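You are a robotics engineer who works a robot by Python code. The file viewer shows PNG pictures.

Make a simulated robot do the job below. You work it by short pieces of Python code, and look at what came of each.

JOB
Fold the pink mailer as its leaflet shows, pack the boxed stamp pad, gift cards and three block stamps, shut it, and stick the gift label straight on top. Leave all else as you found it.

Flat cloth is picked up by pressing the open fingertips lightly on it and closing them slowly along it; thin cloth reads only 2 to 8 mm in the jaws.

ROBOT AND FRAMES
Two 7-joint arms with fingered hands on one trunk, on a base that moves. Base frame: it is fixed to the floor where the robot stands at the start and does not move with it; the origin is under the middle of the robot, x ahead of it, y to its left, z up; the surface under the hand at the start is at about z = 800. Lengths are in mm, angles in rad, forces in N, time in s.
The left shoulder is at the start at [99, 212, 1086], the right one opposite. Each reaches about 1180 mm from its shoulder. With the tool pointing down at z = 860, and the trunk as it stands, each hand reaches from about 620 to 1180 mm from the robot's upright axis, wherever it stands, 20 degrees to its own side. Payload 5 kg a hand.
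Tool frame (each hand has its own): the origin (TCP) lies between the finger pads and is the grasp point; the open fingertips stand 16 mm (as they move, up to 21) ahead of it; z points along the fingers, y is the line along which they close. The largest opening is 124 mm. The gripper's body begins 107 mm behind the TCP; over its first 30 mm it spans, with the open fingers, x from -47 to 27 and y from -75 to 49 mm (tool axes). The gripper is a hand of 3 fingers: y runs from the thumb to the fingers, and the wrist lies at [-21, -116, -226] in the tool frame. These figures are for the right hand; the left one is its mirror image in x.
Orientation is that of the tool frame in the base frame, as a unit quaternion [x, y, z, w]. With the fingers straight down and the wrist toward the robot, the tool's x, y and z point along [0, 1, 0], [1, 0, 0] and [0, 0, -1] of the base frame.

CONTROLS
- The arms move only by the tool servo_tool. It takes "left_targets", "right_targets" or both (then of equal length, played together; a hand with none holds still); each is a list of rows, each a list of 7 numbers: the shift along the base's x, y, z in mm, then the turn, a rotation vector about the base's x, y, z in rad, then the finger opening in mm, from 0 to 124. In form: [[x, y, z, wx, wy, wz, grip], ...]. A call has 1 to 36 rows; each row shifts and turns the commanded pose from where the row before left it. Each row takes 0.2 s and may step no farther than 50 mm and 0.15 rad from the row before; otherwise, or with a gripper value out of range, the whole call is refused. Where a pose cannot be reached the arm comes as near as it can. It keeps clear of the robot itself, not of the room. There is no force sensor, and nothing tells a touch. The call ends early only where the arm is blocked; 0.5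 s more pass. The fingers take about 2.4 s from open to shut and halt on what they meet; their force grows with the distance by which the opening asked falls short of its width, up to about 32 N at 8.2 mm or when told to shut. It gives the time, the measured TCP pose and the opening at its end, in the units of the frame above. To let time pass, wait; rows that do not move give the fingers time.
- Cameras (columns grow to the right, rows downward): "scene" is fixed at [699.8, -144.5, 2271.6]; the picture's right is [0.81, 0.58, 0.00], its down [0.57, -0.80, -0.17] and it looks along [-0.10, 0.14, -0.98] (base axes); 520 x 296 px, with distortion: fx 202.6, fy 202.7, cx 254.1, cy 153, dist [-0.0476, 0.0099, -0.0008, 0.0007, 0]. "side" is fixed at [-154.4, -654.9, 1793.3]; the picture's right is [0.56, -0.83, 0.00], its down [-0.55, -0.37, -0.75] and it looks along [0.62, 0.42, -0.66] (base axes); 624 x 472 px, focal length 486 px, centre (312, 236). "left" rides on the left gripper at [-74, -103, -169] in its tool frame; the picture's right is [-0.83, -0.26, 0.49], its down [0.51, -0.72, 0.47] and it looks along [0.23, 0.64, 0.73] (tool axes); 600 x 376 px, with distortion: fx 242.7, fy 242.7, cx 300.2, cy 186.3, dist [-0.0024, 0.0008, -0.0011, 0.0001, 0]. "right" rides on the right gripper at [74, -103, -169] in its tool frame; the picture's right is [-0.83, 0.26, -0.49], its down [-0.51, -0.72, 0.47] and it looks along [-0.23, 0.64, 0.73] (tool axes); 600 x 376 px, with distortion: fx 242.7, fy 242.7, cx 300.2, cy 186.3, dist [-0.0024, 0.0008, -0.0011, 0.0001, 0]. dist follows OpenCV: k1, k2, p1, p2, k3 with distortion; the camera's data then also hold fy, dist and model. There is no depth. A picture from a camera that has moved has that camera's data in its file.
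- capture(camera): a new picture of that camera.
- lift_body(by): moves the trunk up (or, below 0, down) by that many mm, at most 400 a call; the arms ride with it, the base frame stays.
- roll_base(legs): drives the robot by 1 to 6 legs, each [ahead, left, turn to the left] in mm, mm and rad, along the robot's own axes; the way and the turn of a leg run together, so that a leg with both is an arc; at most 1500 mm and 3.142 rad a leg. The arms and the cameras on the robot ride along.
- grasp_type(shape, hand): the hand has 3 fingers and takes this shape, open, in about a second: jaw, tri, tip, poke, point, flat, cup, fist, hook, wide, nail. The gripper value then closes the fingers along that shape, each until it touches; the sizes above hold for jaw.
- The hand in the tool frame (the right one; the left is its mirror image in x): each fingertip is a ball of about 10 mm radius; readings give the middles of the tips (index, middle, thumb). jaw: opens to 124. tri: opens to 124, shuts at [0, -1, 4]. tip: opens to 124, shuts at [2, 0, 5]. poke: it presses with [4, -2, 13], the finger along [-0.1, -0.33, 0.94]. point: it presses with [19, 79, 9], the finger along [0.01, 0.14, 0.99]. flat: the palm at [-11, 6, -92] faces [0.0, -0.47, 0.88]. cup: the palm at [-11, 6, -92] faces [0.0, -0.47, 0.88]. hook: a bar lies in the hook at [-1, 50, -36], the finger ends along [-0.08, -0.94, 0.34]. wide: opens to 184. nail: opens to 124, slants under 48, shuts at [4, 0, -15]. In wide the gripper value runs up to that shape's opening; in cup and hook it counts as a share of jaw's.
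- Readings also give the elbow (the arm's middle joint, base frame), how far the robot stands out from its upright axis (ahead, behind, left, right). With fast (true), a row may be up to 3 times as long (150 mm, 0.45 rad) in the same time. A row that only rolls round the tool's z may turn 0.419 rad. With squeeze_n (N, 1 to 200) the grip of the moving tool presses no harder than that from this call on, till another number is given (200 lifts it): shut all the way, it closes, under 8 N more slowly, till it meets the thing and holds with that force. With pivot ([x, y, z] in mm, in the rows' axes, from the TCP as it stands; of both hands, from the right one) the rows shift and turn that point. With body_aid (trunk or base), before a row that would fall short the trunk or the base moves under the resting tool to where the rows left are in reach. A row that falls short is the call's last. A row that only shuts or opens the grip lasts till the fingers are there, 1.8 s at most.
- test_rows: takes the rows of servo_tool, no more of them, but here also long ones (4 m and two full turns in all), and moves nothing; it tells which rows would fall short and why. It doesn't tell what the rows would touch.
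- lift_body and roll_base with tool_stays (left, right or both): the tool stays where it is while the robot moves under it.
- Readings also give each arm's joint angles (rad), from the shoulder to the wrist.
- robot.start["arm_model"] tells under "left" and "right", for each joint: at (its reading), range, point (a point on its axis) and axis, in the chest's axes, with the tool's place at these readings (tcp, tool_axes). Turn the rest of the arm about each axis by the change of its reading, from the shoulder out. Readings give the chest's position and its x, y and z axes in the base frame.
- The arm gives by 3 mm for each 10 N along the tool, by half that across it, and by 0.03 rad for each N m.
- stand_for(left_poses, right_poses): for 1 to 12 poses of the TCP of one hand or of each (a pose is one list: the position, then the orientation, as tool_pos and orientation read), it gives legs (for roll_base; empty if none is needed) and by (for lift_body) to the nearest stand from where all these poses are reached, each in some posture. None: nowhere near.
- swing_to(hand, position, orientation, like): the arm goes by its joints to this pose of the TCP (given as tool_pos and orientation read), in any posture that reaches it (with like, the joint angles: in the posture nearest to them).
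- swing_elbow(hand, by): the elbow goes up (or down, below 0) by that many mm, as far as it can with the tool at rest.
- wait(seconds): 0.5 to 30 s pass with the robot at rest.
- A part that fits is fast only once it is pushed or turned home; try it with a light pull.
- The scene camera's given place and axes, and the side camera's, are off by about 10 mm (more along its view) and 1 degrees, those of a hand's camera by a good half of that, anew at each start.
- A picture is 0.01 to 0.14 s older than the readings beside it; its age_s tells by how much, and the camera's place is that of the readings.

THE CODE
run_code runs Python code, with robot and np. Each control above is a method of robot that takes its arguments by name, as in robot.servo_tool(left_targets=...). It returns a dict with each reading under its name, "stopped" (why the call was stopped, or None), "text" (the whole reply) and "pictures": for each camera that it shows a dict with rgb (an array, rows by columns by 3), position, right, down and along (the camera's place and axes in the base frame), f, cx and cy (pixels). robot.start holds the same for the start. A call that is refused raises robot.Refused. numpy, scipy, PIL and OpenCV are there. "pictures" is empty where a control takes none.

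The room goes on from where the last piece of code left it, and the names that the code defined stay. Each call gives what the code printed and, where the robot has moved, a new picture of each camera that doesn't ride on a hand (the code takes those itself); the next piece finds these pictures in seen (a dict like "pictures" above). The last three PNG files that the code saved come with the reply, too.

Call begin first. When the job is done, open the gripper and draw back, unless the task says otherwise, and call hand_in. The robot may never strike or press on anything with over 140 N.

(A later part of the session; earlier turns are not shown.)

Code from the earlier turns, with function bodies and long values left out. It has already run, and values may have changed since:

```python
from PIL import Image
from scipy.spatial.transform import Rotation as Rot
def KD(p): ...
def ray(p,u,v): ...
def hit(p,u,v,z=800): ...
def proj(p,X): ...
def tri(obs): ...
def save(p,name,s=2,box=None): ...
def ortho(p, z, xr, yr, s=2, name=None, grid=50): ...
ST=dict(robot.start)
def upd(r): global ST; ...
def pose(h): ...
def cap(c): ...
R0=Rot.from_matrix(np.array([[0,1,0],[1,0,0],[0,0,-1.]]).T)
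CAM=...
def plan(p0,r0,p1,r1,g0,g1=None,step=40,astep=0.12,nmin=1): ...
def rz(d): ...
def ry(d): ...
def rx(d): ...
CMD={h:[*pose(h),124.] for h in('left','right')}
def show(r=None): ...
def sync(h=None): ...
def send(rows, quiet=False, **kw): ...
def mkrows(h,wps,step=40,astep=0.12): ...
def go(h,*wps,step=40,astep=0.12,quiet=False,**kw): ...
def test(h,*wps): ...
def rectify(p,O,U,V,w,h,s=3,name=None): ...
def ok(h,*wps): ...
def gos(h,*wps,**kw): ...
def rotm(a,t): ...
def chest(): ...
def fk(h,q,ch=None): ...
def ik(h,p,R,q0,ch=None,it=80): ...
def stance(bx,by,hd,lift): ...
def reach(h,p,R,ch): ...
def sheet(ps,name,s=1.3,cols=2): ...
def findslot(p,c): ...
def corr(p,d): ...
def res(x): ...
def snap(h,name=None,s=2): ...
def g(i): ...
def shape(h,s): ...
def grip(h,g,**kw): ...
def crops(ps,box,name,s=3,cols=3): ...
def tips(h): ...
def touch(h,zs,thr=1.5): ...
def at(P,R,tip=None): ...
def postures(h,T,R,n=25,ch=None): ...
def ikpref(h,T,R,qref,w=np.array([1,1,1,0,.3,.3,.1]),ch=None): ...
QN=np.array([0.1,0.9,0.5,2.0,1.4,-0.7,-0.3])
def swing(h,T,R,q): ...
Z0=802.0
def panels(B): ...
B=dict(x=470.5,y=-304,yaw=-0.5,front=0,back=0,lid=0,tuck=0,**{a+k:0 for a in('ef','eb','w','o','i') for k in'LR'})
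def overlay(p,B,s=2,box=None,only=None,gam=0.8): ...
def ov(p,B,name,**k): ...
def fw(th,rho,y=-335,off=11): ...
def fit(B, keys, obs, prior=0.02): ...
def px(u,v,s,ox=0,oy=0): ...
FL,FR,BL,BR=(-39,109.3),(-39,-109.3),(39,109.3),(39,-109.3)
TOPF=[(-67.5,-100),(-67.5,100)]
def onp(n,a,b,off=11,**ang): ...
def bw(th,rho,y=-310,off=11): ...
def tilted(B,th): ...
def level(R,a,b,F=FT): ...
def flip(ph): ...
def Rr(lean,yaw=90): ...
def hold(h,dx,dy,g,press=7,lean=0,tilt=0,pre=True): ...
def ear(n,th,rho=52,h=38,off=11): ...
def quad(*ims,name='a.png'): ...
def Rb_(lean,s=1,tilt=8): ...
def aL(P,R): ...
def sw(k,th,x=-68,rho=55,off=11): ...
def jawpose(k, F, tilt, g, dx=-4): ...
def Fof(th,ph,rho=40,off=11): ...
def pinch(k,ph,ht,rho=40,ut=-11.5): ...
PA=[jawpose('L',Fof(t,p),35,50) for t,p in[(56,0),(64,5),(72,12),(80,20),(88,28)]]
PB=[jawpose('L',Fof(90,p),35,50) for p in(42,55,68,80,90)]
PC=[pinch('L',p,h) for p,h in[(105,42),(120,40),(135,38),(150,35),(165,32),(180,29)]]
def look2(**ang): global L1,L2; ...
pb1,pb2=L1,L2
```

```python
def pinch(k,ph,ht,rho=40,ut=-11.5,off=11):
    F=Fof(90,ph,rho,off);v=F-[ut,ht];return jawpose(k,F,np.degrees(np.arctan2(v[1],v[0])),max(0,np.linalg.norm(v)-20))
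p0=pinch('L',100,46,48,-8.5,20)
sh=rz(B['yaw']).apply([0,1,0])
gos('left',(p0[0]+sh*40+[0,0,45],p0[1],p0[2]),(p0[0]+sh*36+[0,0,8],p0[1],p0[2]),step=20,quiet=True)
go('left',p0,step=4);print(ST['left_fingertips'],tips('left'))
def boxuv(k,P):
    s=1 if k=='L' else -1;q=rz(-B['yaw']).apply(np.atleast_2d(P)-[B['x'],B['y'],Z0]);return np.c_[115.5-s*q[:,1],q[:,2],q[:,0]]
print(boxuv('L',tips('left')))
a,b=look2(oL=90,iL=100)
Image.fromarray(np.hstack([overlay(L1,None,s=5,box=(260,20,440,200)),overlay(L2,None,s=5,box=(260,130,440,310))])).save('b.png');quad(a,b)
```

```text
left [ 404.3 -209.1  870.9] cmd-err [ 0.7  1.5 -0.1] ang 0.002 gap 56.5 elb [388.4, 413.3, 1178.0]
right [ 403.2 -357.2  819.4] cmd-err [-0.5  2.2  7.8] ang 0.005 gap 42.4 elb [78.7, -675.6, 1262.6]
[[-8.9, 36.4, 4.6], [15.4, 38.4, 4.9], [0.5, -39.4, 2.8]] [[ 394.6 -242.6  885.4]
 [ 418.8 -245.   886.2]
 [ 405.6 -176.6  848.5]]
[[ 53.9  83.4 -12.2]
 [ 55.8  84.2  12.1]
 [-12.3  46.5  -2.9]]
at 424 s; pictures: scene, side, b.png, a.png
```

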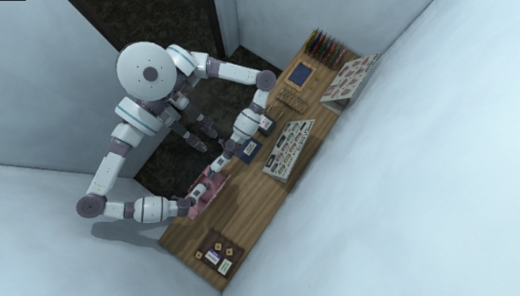

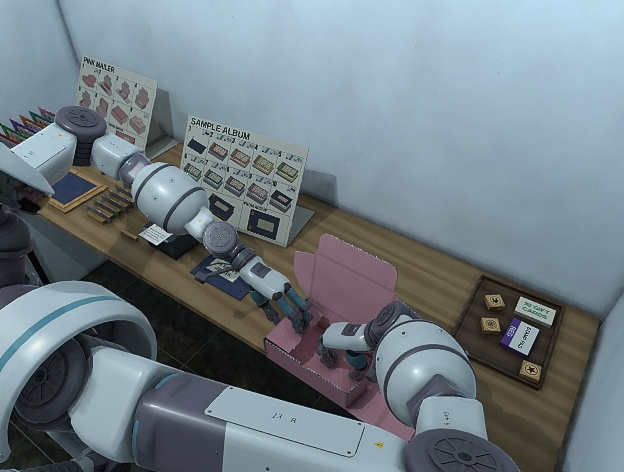

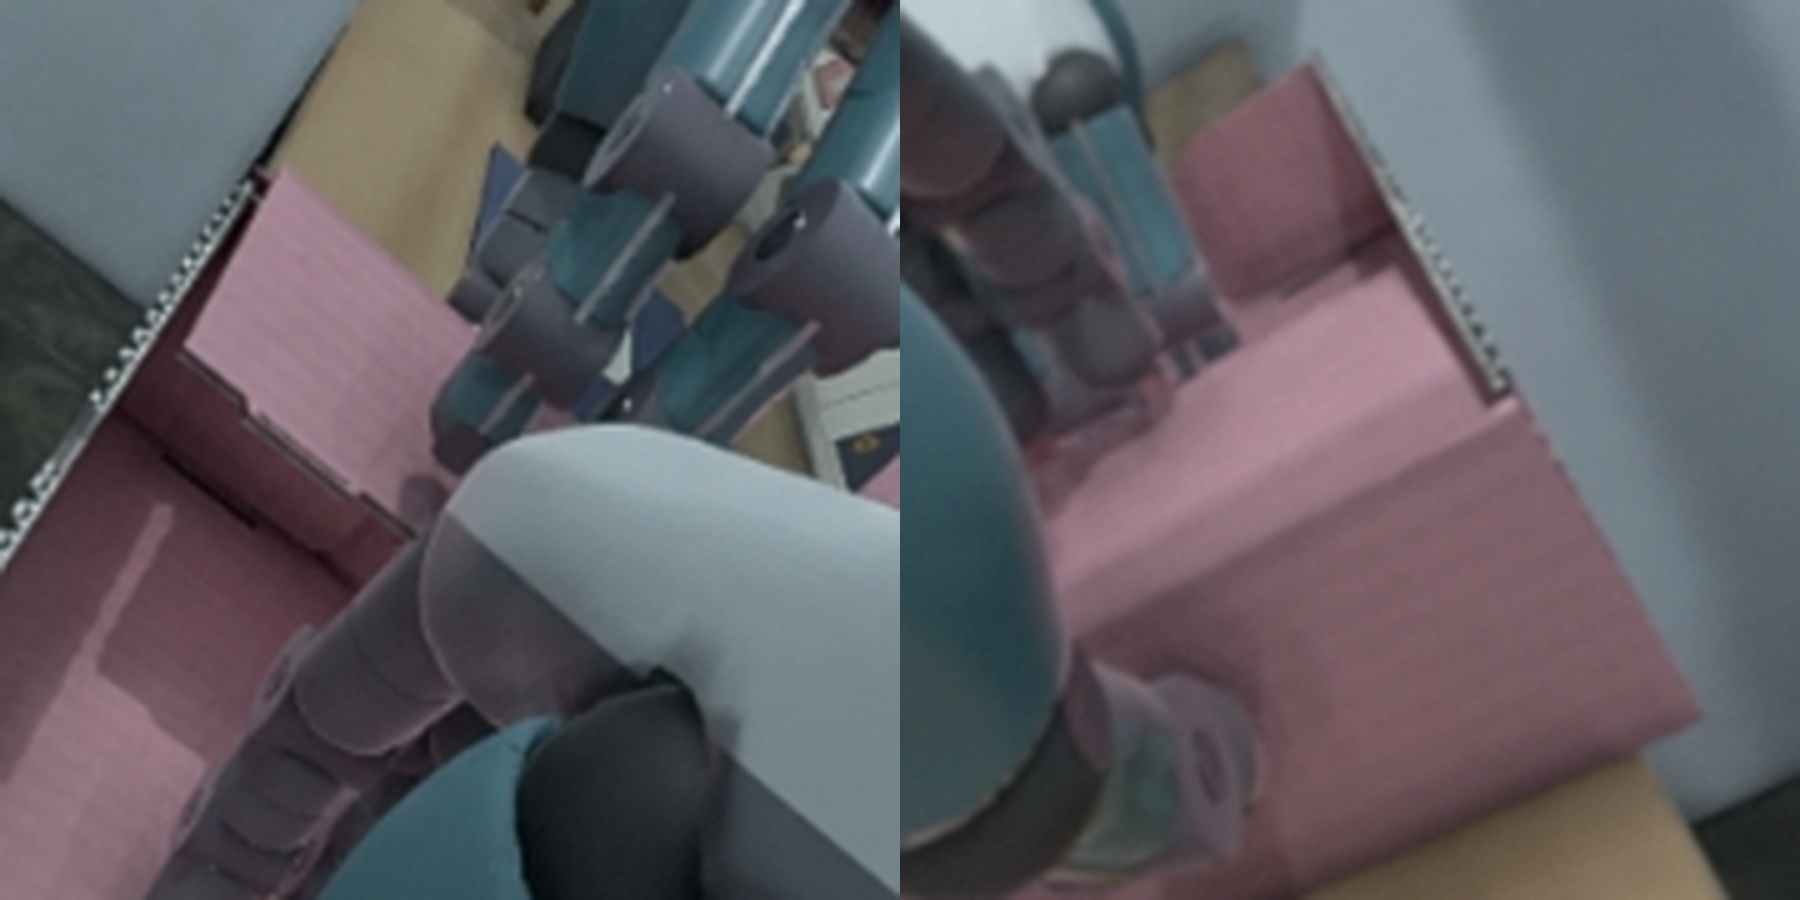

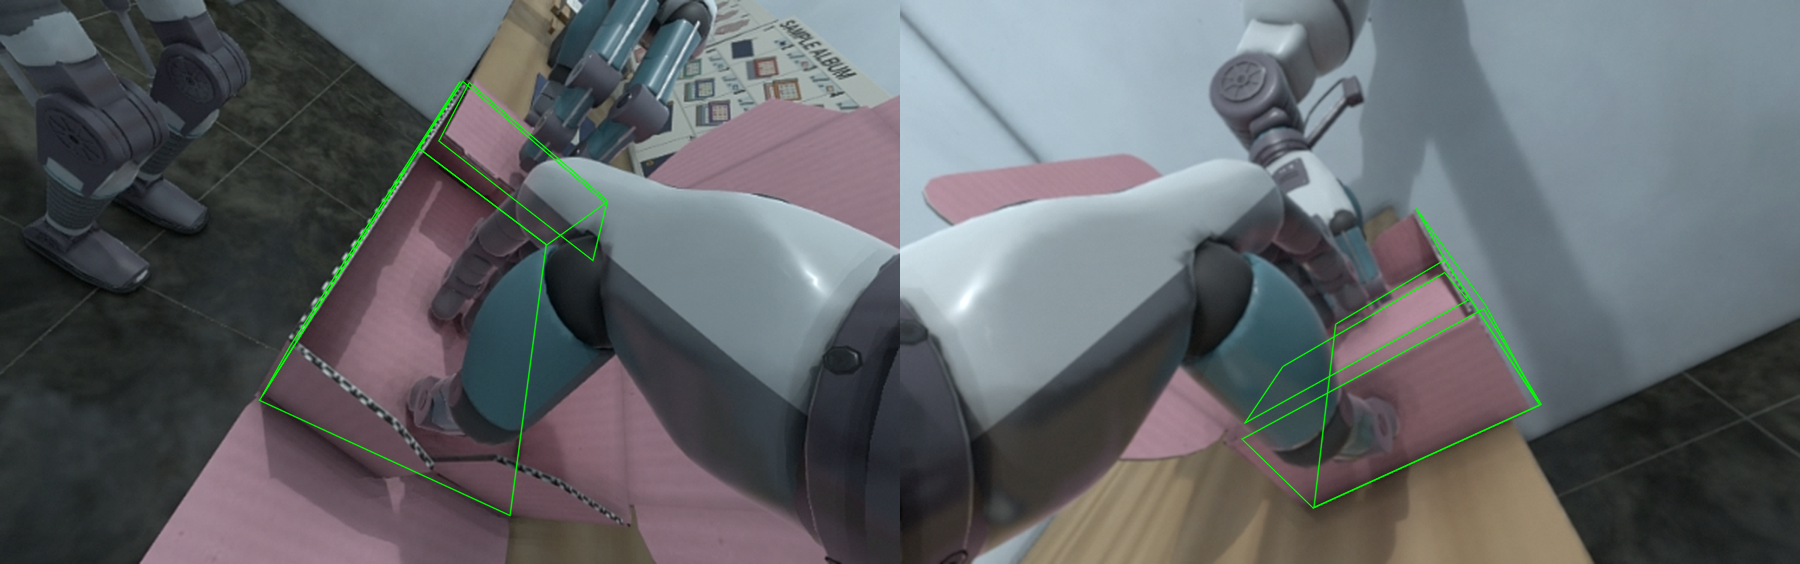

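```python
def roll(h,k,steps,lim=5):
    for ph,ht,rho,ut,off in steps:
        go(h,pinch(k,ph,ht,rho,ut,off),step=4,astep=0.05,quiet=True)
        upd(robot.wait(seconds=0.5))
        e=pose(h)[0]-CMD[h][0];t=boxuv(k,tips(h))
        print(ph,'err',e,'gap',ST[h+'_finger_gap'],'/%.0f'%CMD[h][2],'F',t[:2,:2].mean(0),'want',Fof(90,ph,rho,off),'T',t[2,:2])
        if e[2]>lim: print('resist');return False
    return True
roll('left','L',[(100,46,48,-5,20),(110,45,48,-5,11),(122,44,47,-5,11),(132,43,46,-5,11),(142,42,45,-5,11),(152,40,44,-5,11)])
a,b=look2(oL=90,iL=150)
Image.fromarray(np.hstack([overlay(L1,None,s=5,box=(260,20,440,200)),overlay(L2,None,s=5,box=(260,130,440,310))])).save('b.png')
```

```text
100 err [ 0.9  2.5 -0.9] gap 53.0 /52 F [53.5 82.1] want [56.5 84.2] T [-9.2 44.8]
110 err [0.5 2.6 1.2] gap 44.5 /44 F [51.1 67. ] want [55.  66.2] T [-10.5  47.6]
122 err [0.1 2.7 1.5] gap 35.0 /39 F [46.5 56.1] want [52.2 56.1] T [-8.2 46.4]
132 err [1.4 3.  1.3] gap 32.6 /34 F [46.2 49.8] want [48.4 48.4] T [-9.2 45.1]
142 err [1.1 1.8 1.7] gap 31.0 /28 F [41.7 44.2] want [43.5 41.8] T [-8.4 42.9]
152 err [-0.1 -0.2  5.5] gap 28.5 /23 F [39.8 42.7] want [37.6 36.1] T [-8.2 45.7]
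resist
at 434 s; pictures: scene, side, b.png
```

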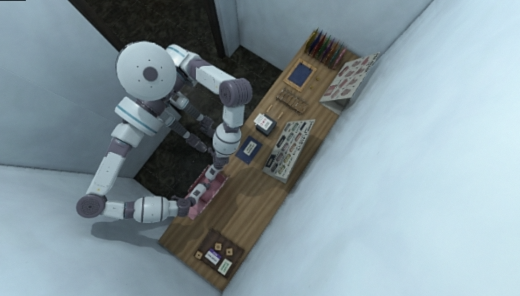

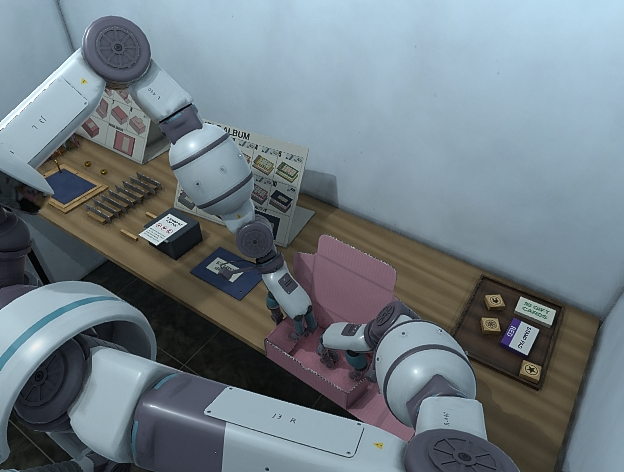

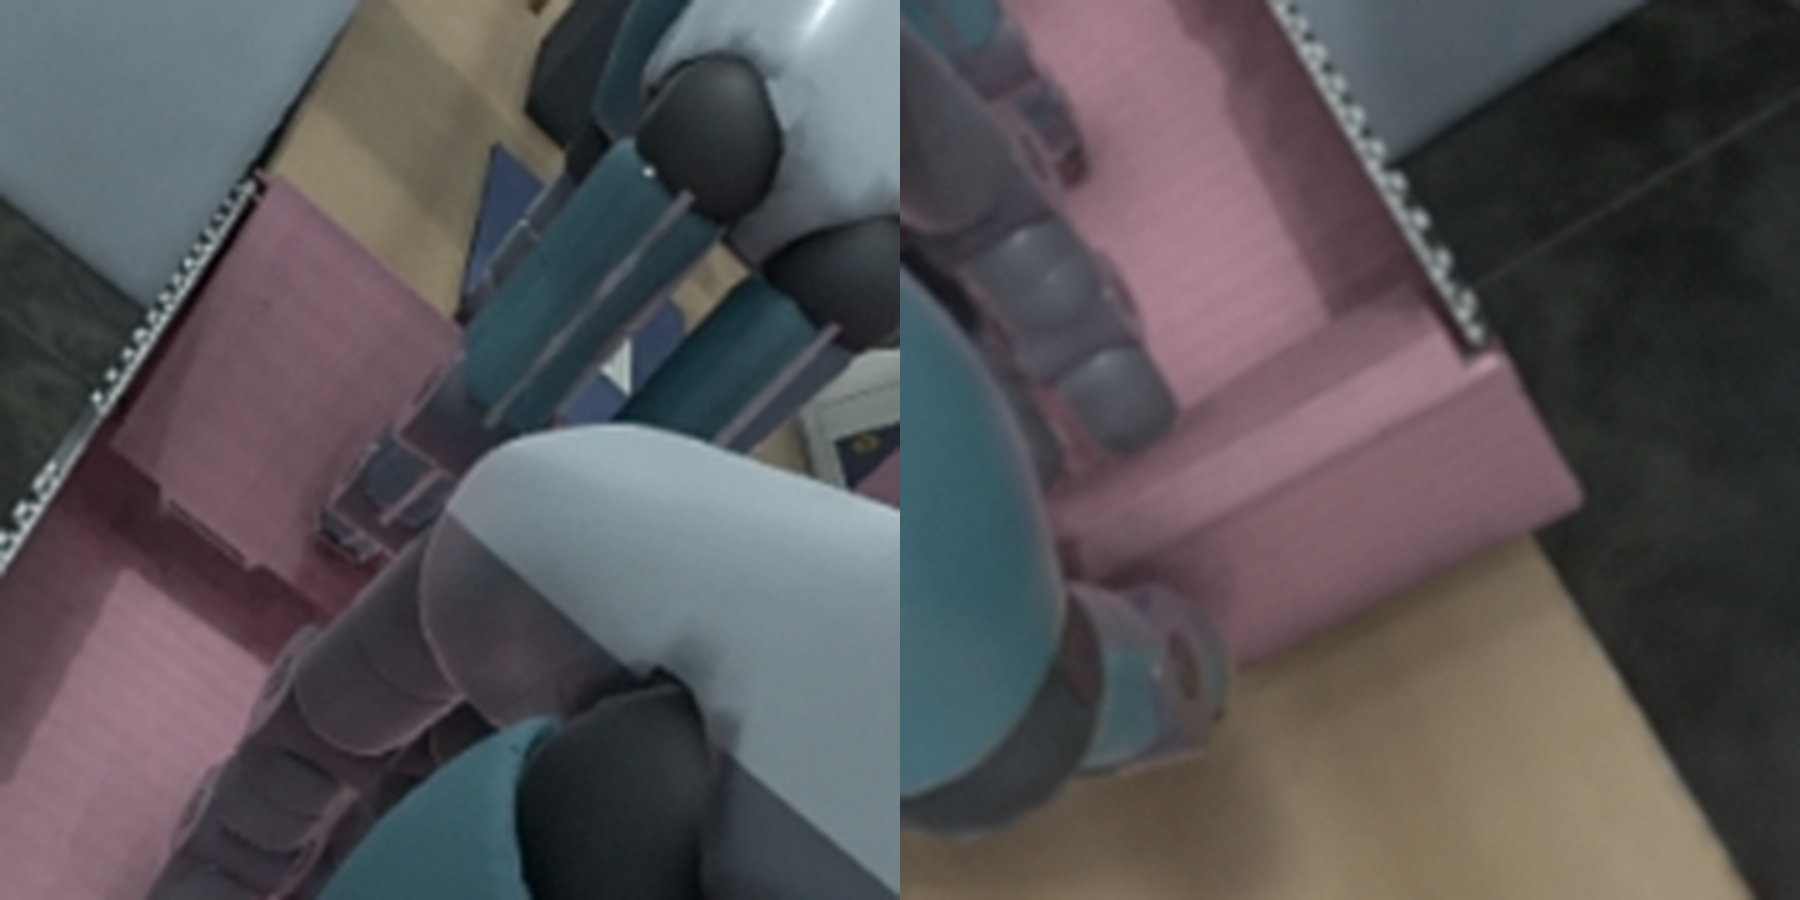

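```python
p0=pinch('L',100,46,48,-8.5,20)
go('left',pinch('L',132,43,46,-5),pinch('L',115,45,48,-6),p0,(p0[0]+sh*36+[0,0,8],p0[1],p0[2]),(p0[0]+sh*90+[0,0,60],p0[1],p0[2]),step=8,quiet=True)
c=CMD['right'][0]
gos('right',(c+[0,0,25],None,None,8),(c+[0,0,100],),([430,-350,915],rz(55)*ry(-12)*R0))
p1=snap('right');B['oL']=67;B['iL']=105
Image.fromarray(np.hstack([overlay(p1,None,s=4.5,box=(120,60,320,260),gam=0.55),overlay(p1,B,s=4.5,box=(120,60,320,260),gam=0.55)])).save('a.png');save(p1,'b.png')
```

```text
left [ 406.9 -120.2  929.8] cmd-err [ 0.9  0.4 -1.2] ang 0.004 gap 55.4 elb [342.2, 502.3, 1212.0]
right [ 429.6 -350.5  916.1] cmd-err [-0.4 -0.5  1.1] ang 0.003 gap 42.6 elb [-31.7, -690.6, 1198.0]
at 442 s; pictures: scene, side, a.png, b.png
```

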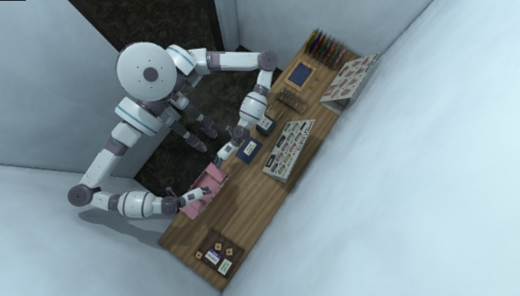

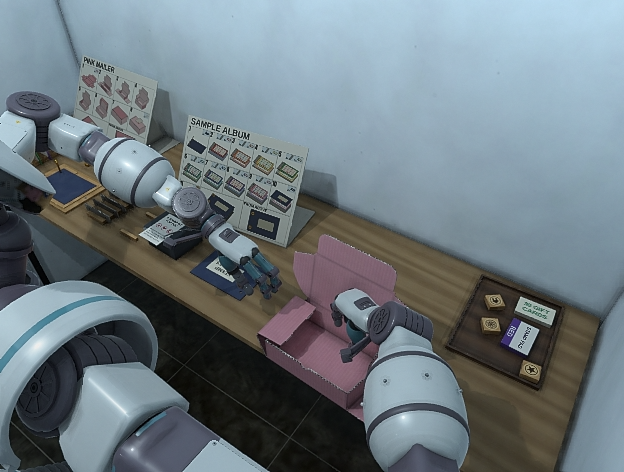

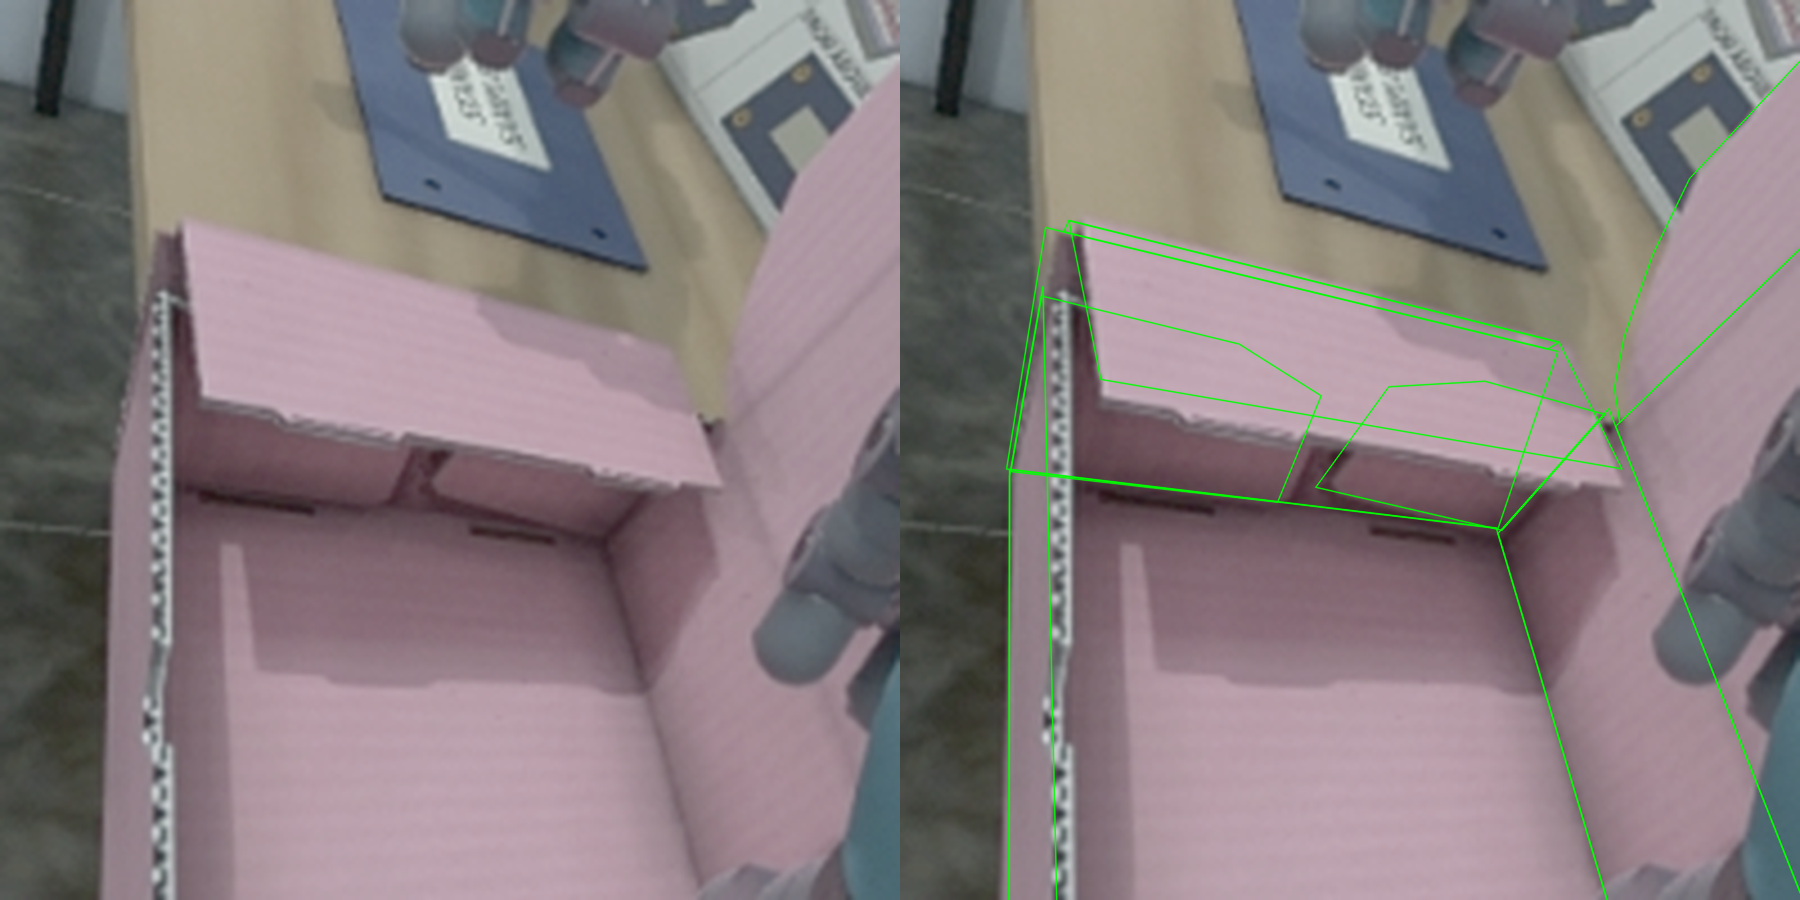

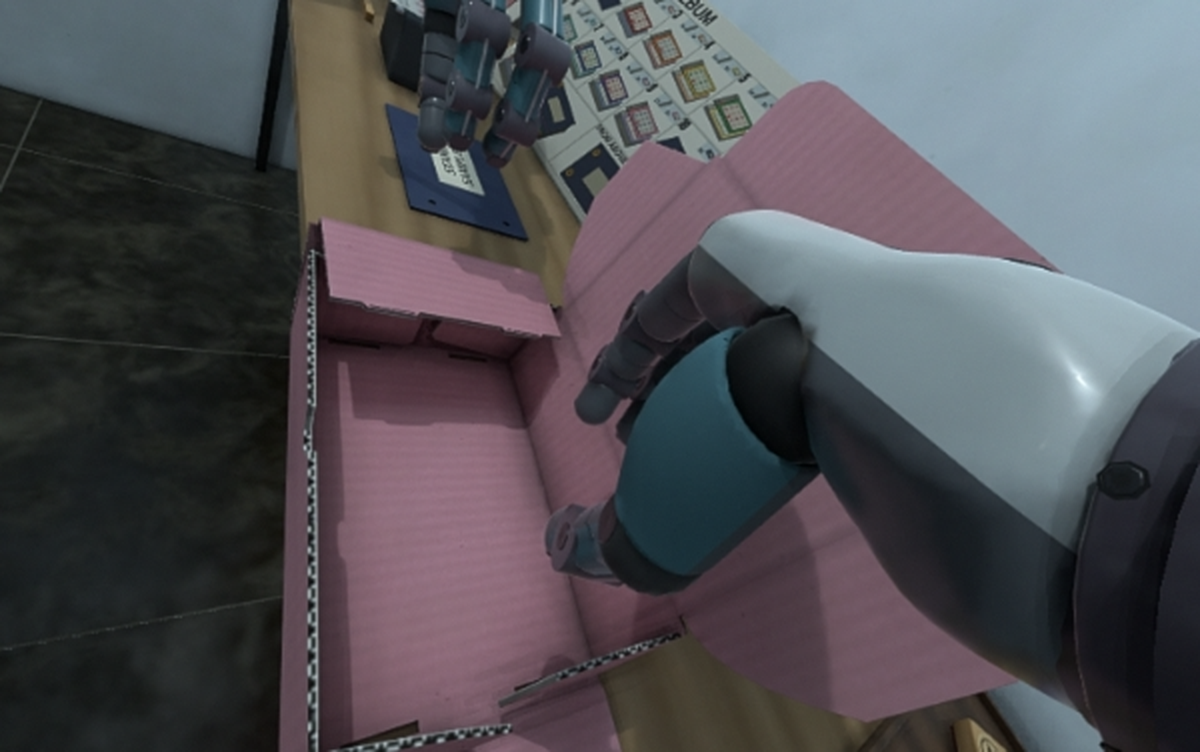

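```python
def camT(h):
    c,r,d,a=CAM[h];M=np.array([r,d,a]).T;U,_,Vt=np.linalg.svd(M);return c,U@Vt
def lookat(h,C,X,uv,roll):
    c,M=camT(h);v=np.array([(uv[0]-300)/242.7,(uv[1]-186)/242.7,1]);v=M@v/np.linalg.norm(v)
    d=np.array(X,float)-C;d/=np.linalg.norm(d)
    v0=R0.apply(v);ax=np.cross(v0,d);R=Rot.from_rotvec(ax/np.linalg.norm(ax)*np.arccos(v0@d))*R0
    R=Rot.from_rotvec(d*np.radians(roll))*R
    return np.array(C,float)-R.apply(c),R
X=np.array([335,-195,862.])
for C,uv in[([205,-205,885],(170,260)),([205,-205,885],(200,300)),([190,-205,890],(170,200))]:
  for roll in(-60,-40,-20,0,20):
    T,R=lookat('right',np.array(C,float),X,uv,roll);f=T+R.apply([[0,10,5],[0,-50,-20],[0,75,-65],[-21,-116,-226]])
    q,e,el=ikpref('right',T,R,QN)
    print(C,uv,roll,f.round().tolist(),'e %.0f'%e,el)
```

```text
[205, -205, 885] (170, 260) -60 [[412.0, -182.0, 958.0], [371.0, -227.0, 933.0], [363.0, -119.0, 1010.0], [160.0, -261.0, 970.0]] e 35 [-239.8 -357.8  815. ]
[205, -205, 885] (170, 260) -40 [[414.0, -219.0, 954.0], [370.0, -251.0, 917.0], [370.0, -175.0, 1026.0], [158.0, -284.0, 948.0]] e 18 [-257.9 -356.5  823.6]
[205, -205, 885] (170, 260) -20 [[414.0, -253.0, 937.0], [368.0, -268.0, 894.0], [374.0, -234.0, 1022.0], [154.0, -298.0, 920.0]] e 0 [-277.4 -328.2  825.3]
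[205, -205, 885] (170, 260) 0 [[411.0, -279.0, 911.0], [363.0, -276.0, 866.0], [374.0, -287.0, 998.0], [149.0, -301.0, 888.0]] e 0 [-264.9 -459.1  881.4]
[205, -205, 885] (170, 260) 20 [[406.0, -295.0, 877.0], [358.0, -274.0, 838.0], [370.0, -330.0, 958.0], [143.0, -294.0, 858.0]] e 0 [-274.2 -441.5  875.4]
[205, -205, 885] (200, 300) -60 [[410.0, -143.0, 936.0], [376.0, -196.0, 919.0], [356.0, -84.0, 988.0], [177.0, -260.0, 978.0]] e 32 [-206.8 -407.7  821.4]
[205, -205, 885] (200, 300) -40 [[414.0, -175.0, 946.0], [377.0, -217.0, 914.0], [365.0, -135.0, 1017.0], [175.0, -286.0, 955.0]] e 14 [-226.4 -425.8  839.3]
[205, -205, 885] (200, 300) -20 [[417.0, -209.0, 945.0], [376.0, -235.0, 902.0], [371.0, -192.0, 1027.0], [171.0, -303.0, 925.0]] e 0 [-248.9 -419.7  847.3]
[205, -205, 885] (200, 300) 0 [[417.0, -241.0, 933.0], [374.0, -249.0, 884.0], [374.0, -250.0, 1017.0], [165.0, -309.0, 891.0]] e 0 [-271.1 -315.7  818.3]
[205, -205, 885] (200, 300) 20 [[415.0, -267.0, 910.0], [371.0, -255.0, 864.0], [373.0, -301.0, 988.0], [159.0, -303.0, 857.0]] e 0 [-258.6 -449.   870.6]
[190, -205, 890] (170, 200) -60 [[399.0, -230.0, 956.0], [349.0, -264.0, 932.0], [367.0, -159.0, 1011.0], [136.0, -251.0, 976.0]] e 52 [-270.2 -248.3  806.4]
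[190, -205, 890] (170, 200) -40 [[397.0, -264.0, 936.0], [345.0, -285.0, 904.0], [371.0, -213.0, 1013.0], [134.0, -274.0, 958.0]] e 37 [-279.5 -244.5  811.2]
[190, -205, 890] (170, 200) -20 [[393.0, -288.0, 907.0], [339.0, -294.0, 871.0], [372.0, -265.0, 997.0], [131.0, -289.0, 932.0]] e 19 [-292.4 -241.   818.5]
[190, -205, 890] (170, 200) 0 [[387.0, -301.0, 871.0], [332.0, -291.0, 838.0], [368.0, -308.0, 965.0], [125.0, -295.0, 904.0]] e 0 [-310.8 -268.8  833.3]
[190, -205, 890] (170, 200) 20 [[380.0, -301.0, 833.0], [325.0, -277.0, 807.0], [362.0, -338.0, 920.0], [120.0, -290.0, 875.0]] e 0 [-320.5 -259.   838.8]
at 442 s; pictures: none, as the robot has not moved
```

```python
def onx(p,uv,xl,k='L'):
    o,d=ray(p,*uv);n=rz(B['yaw']).apply([1,0,0]);t=(np.array([B['x'],B['y'],0])@n+xl-o@n)/(d@n);return boxuv(k,o+t*d)[0]
def zoom(p,box,s,g=0.7,st=True):
    a=p['rgb'][box[1]:box[3],box[0]:box[2]].astype(float)
    if st:a=(a-np.percentile(a,1))/(np.percentile(a,99.5)-np.percentile(a,1))*255
    a=(255*(np.clip(a,0,255)/255)**g).astype(np.uint8)
    return np.array(Image.fromarray(a).resize((a.shape[1]*s,a.shape[0]*s),Image.BICUBIC))
quad(zoom(L1,(275,45,355,125),10),zoom(L2,(330,170,410,250),10),zoom(pb1,(275,45,355,125),10),zoom(pb2,(330,165,410,245),10))
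print(onx(L1,px(112,445,5,260,20),-68),onx(L1,px(275,178,5,260,20),-71))
print(onx(L2,px(1465-900,365,5,260,130),-71),onx(L2,px(1503-900,357,5,260,130),-75),onx(L2,px(1585-900,497,5,260,130),-75))
```

```text
[ 75.9  44.6 -68. ] [ 62.9  97.8 -71. ]
[-96.6 272.7 -71. ] [ 390.2 -777.6  -75. ] [ 1788.3 -5524.6   -75. ]
at 442 s; pictures: a.png
```

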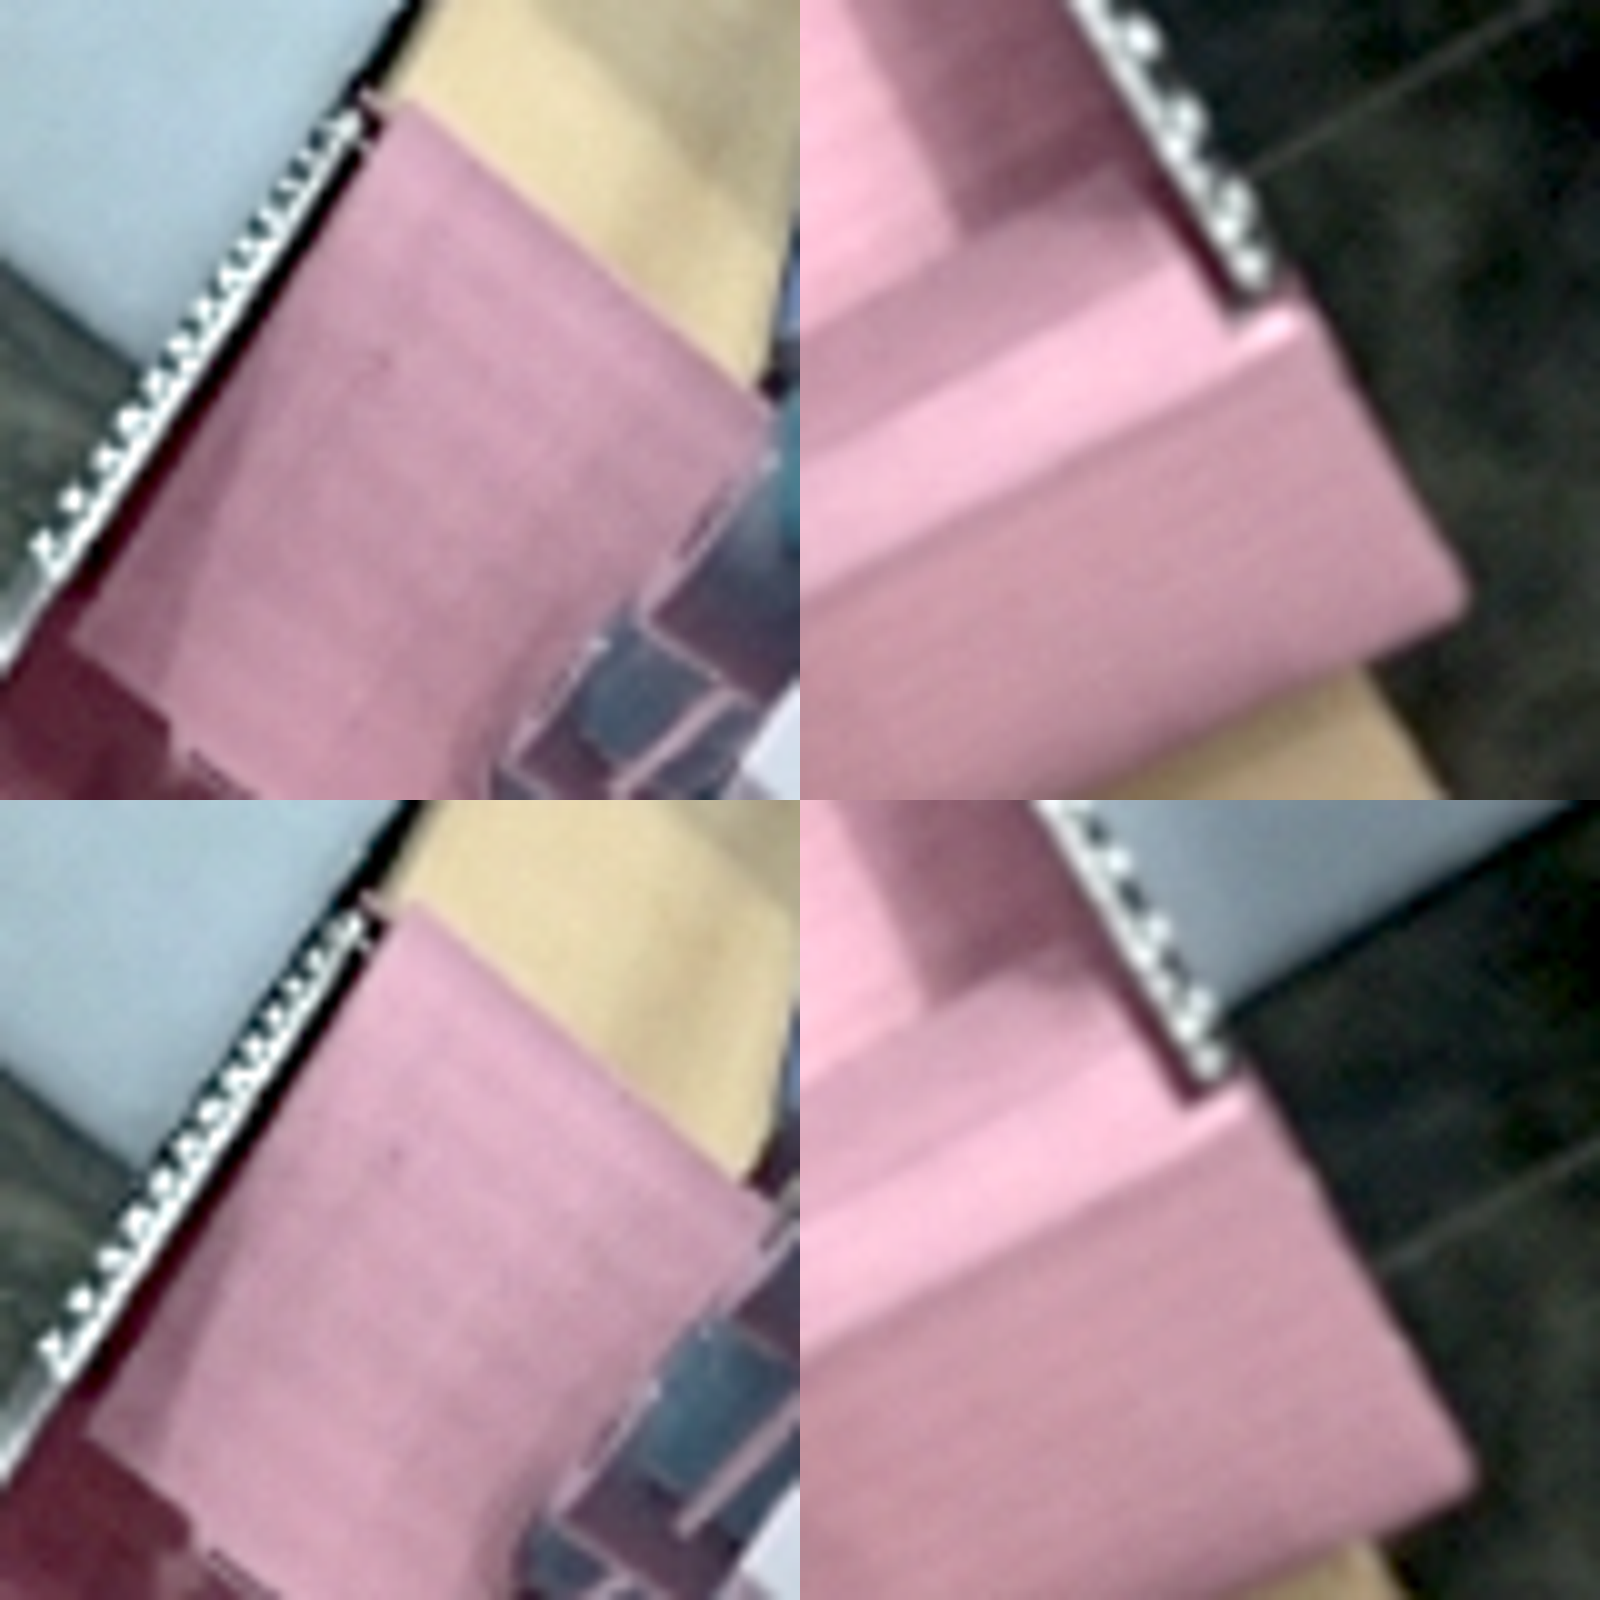

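```python
for nm,a,b,oy,pts in[('2',L1,L2,170,[((368,97),(500,315)),((400,108),(380,240)),((72,638),(322,155))]),('1',pb1,pb2,165,[((368,97),(450,297)),((405,104),(340,230)),((88,632),(290,135))])]:
    Q=[]
    for u,v in pts:
        X,e=tri([(a,*px(*u,10,275,45)),(b,*px(*v,10,330,oy))]);Q.append(boxuv('L',X)[0]);print(nm,Q[-1],np.round(e,1))
    d=Q[2]-Q[1];print(' len',np.hypot(d[0],d[1]),'phi',np.degrees(np.arctan2(d[0],d[1])))
print(boxuv('L',hit(L2,*px(668,600,10,330,170),801.5)),boxuv('L',hit(pb2,*px(675,675,10,330,165),801.5)))
```

```text
2 [ -1.6  69.  -71.1] [0.9 0.9]
2 [  5.5  73.4 -67.5] [1.4 1.4]
2 [ 43.5  21.4 -65.5] [1.1 1.1]
 len 64.3731481330309 phi 143.8129482805344
1 [ -0.4  68.4 -71.4] [0. 0.]
1 [  6.   73.1 -67.7] [0.3 0.3]
1 [ 52.3  28.3 -66. ] [0.7 0.7]
 len 64.39906074050117 phi 134.02754712255805
[[ -1.3  -0.5 -69.6]] [[ -0.7  -0.5 -70.8]]
at 442 s; pictures: none, as the robot has not moved
```

```python
fit(B,['x','y','yaw','back','front','ebR','efR','ebL'],[(p1,'base',FL,px(257,503,4.5,120,60)),(p1,'base',BL,px(513,535,4.5,120,60)),(p1,'base',(74.3,112),px(607,541,4.5,120,60)),
 (p1,'base',[(74.3,-100),(74.3,100)],px(572,600,2)),(p1,'ebR',(65,0),px(682,632,2)),(p1,'ebR',(49,-70),px(514,690,2)),(p1,'front',TOPF,px(313,700,2)),(p1,'front',TOPF,px(313,270,2)),(p1,'ebL',(2.5,70),px(428,494,4.5,120,60)),(p1,'efR',(-49,-70),px(510,727,2))])
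ov(p1,B,'a.png')
```

```text
{'x': 405.9, 'y': -305.7, 'yaw': -2.9, 'back': 90.4, 'front': 89.2, 'ebR': 89.8, 'efR': 80.6, 'ebL': 83.9} res [ 1.6  0.3  0.7  0.4  0.4  0.4 -2.1 -7.8  2.4  4.9 -1.   0.1 -0.3 -3.5  0.1 -0.3  0. ]
at 442 s; pictures: a.png
```

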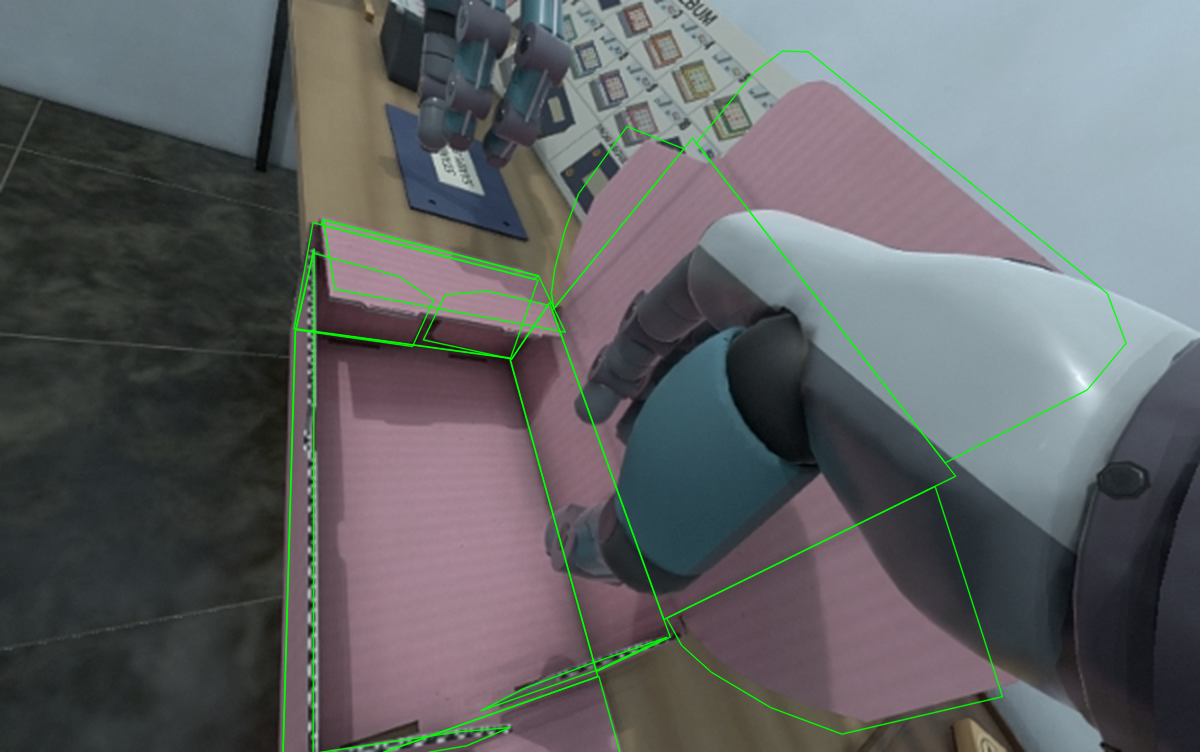

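```python
gos('right',([440,-440,935],rz(60)*ry(-5)*R0,40),quiet=True)
gos('left',([450,-130,950],rz(-65)*ry(-10)*R0,55),quiet=True)
p1=snap('right');p2=snap('left');B['back']=83;B['yaw']=-2
Image.fromarray(overlay(p1,None,s=3,box=(0,0,400,376))).save('a.png');Image.fromarray(overlay(p2,None,s=3,box=(200,0,600,376))).save('b.png')
```

```text
at 445 s; pictures: scene, side, a.png, b.png
```

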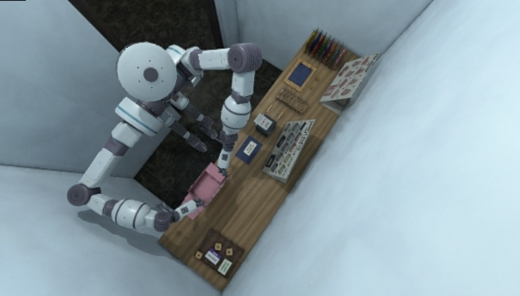

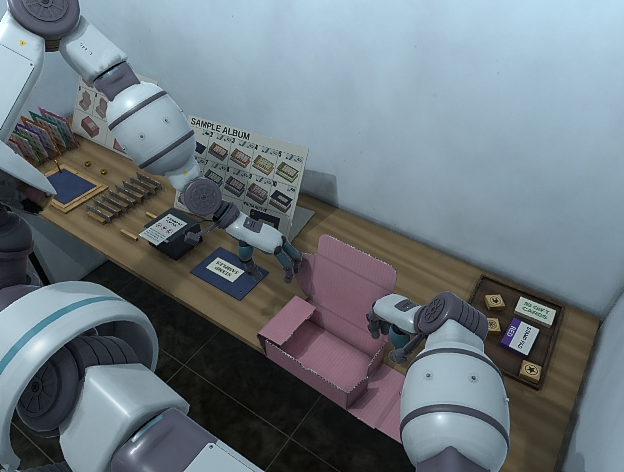

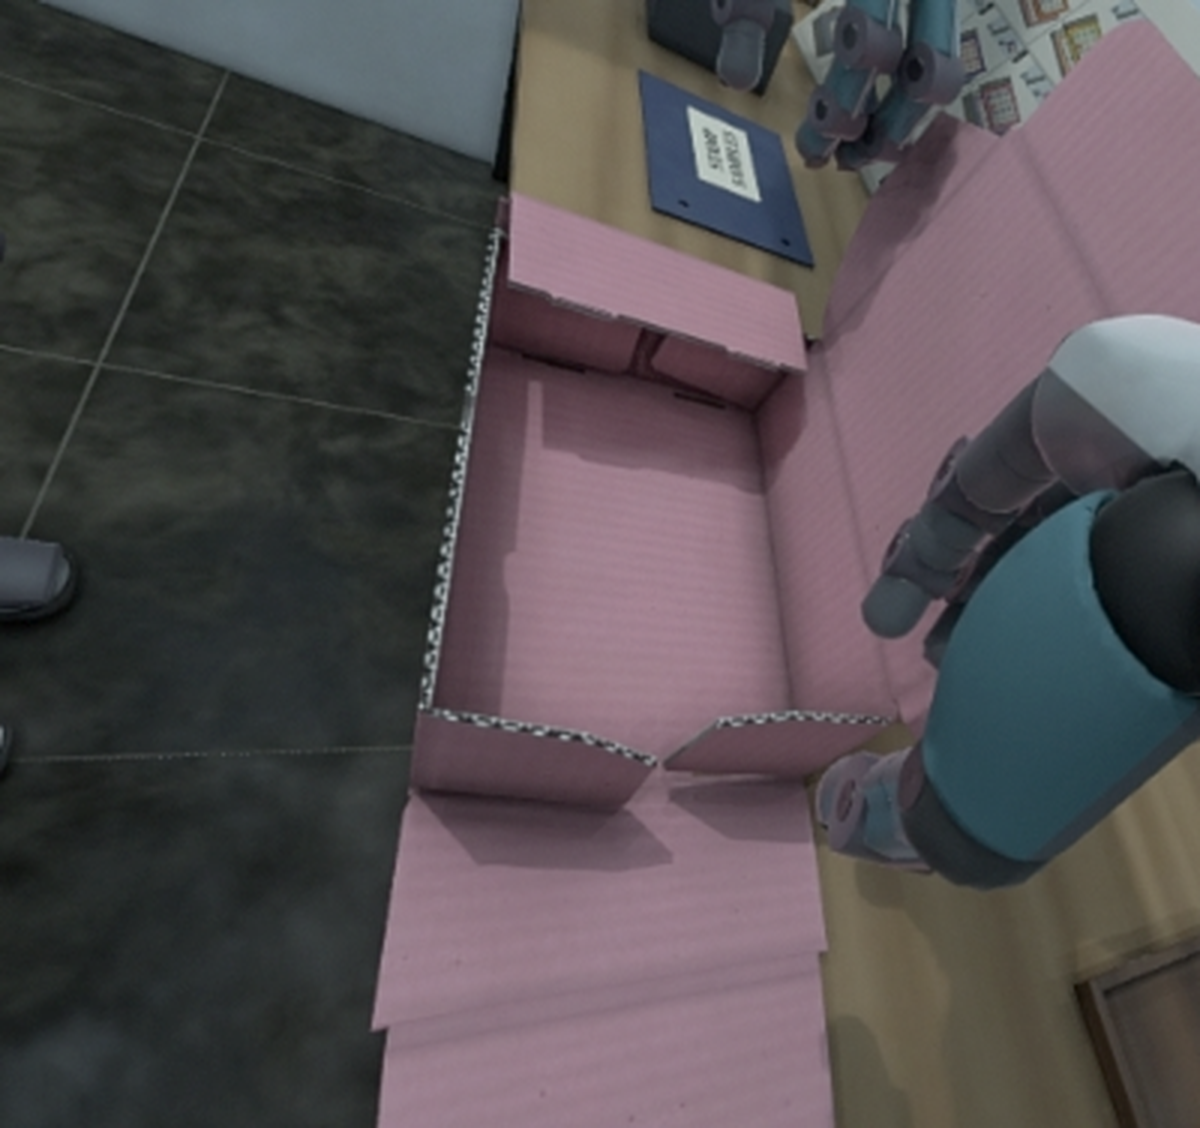

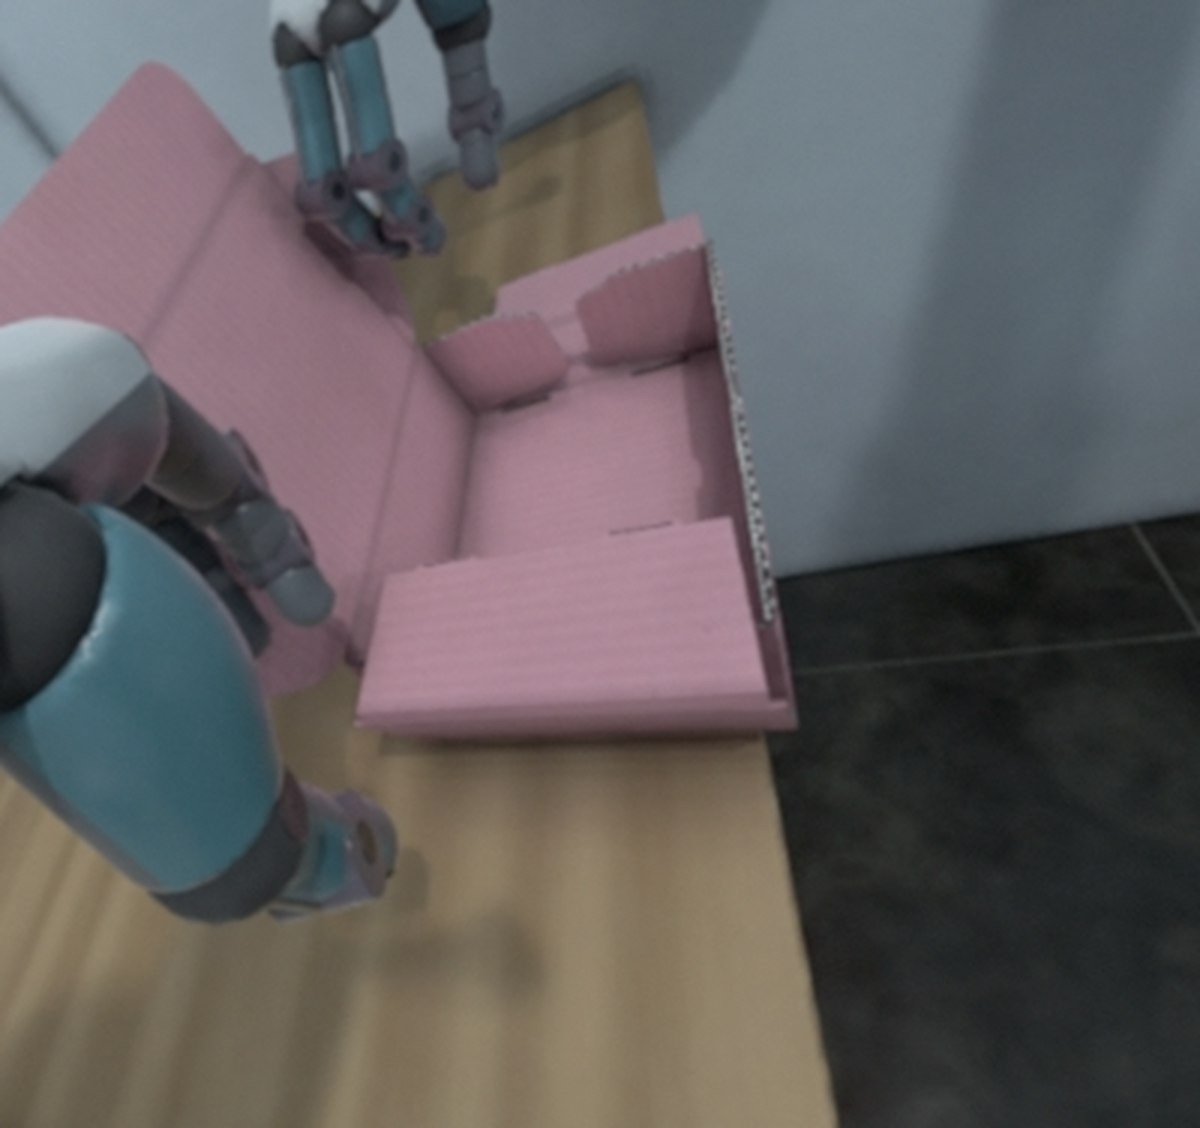

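```python
A3=lambda u,v:px(u,v,3);B3=lambda u,v:px(u,v,3,200,0)
fit(B,['x','y','yaw','back','front','lid','ebR','efR','oL','iL'],[(p1,'base',FL,A3(555,364)),(p1,'base',BL,A3(699,400)),(p1,'oR',(-75,-68),A3(371,1029)),(p1,'oR',(75,-68),A3(827,950)),(p1,'base',[(74.3,-100),(74.3,100)],A3(778,580)),
 (p1,'ebR',(65,0),A3(892,721)),(p1,'ebR',(49,-70),A3(719,724)),(p1,'efR',(-49,-70),A3(655,762)),(p1,'front',TOPF,A3(432,680)),(p1,'front',TOPF,A3(494,250)),(p1,'lid',[(0,-100),(0,100)],A3(858,520)),(p1,'wL',(117,58),A3(945,113)),
 (p2,'base',BR,B3(526,402)),(p2,'oL',(-75,68),B3(797,727)),(p2,'oL',(75,68),B3(356,723)),(p2,'iL',(-68,66),B3(730,519)),(p2,'iL',(68,66),B3(389,575)),(p1,'iL',(68,66),A3(805,370)),(p1,'iL',(-68,66),A3(508,284))])
quad(overlay(p1,B,s=2.4,box=(20,0,400,376)),overlay(p2,B,s=2.4,box=(200,0,580,376)))
for u,v in[((719,724),(537,314)),((892,721),(432,345)),((655,762),(579,297))]:
    X,e=tri([(p1,*A3(*u)),(p2,*B3(*v))]);print(boxuv('R',X),e)
```

```text
{'x': 405.3, 'y': -305.3, 'yaw': -2.8, 'back': 80.2, 'front': 89.2, 'lid': 1.0, 'ebR': 90.4, 'efR': 82.1, 'oL': 64.7, 'iL': 110.5} res [ 0.7  1.2  0.8  1.6  1.1 -1.8 -1.  -0.1  0.2  0.4  1.3 -0.2  0.   0.3  0.   0.7 -0.8  0.3 -1.   1.2  1.8  0.1 -0.8 -3.   1.9  2.9  2.3  0.3  0.6  0.6  0.8
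  0.4  1.5 -1.1]
[[ 4.3 58.6 15.2]] [0.7543034878590115, 0.7543034878591711]
[[ 4.  63.9 81.8]] [2.78148788580312, 2.7814878858030063]
[[-7.4 52.6 -6. ]] [0.6993025200760264, 0.6993025200759381]
at 445 s; pictures: a.png
```

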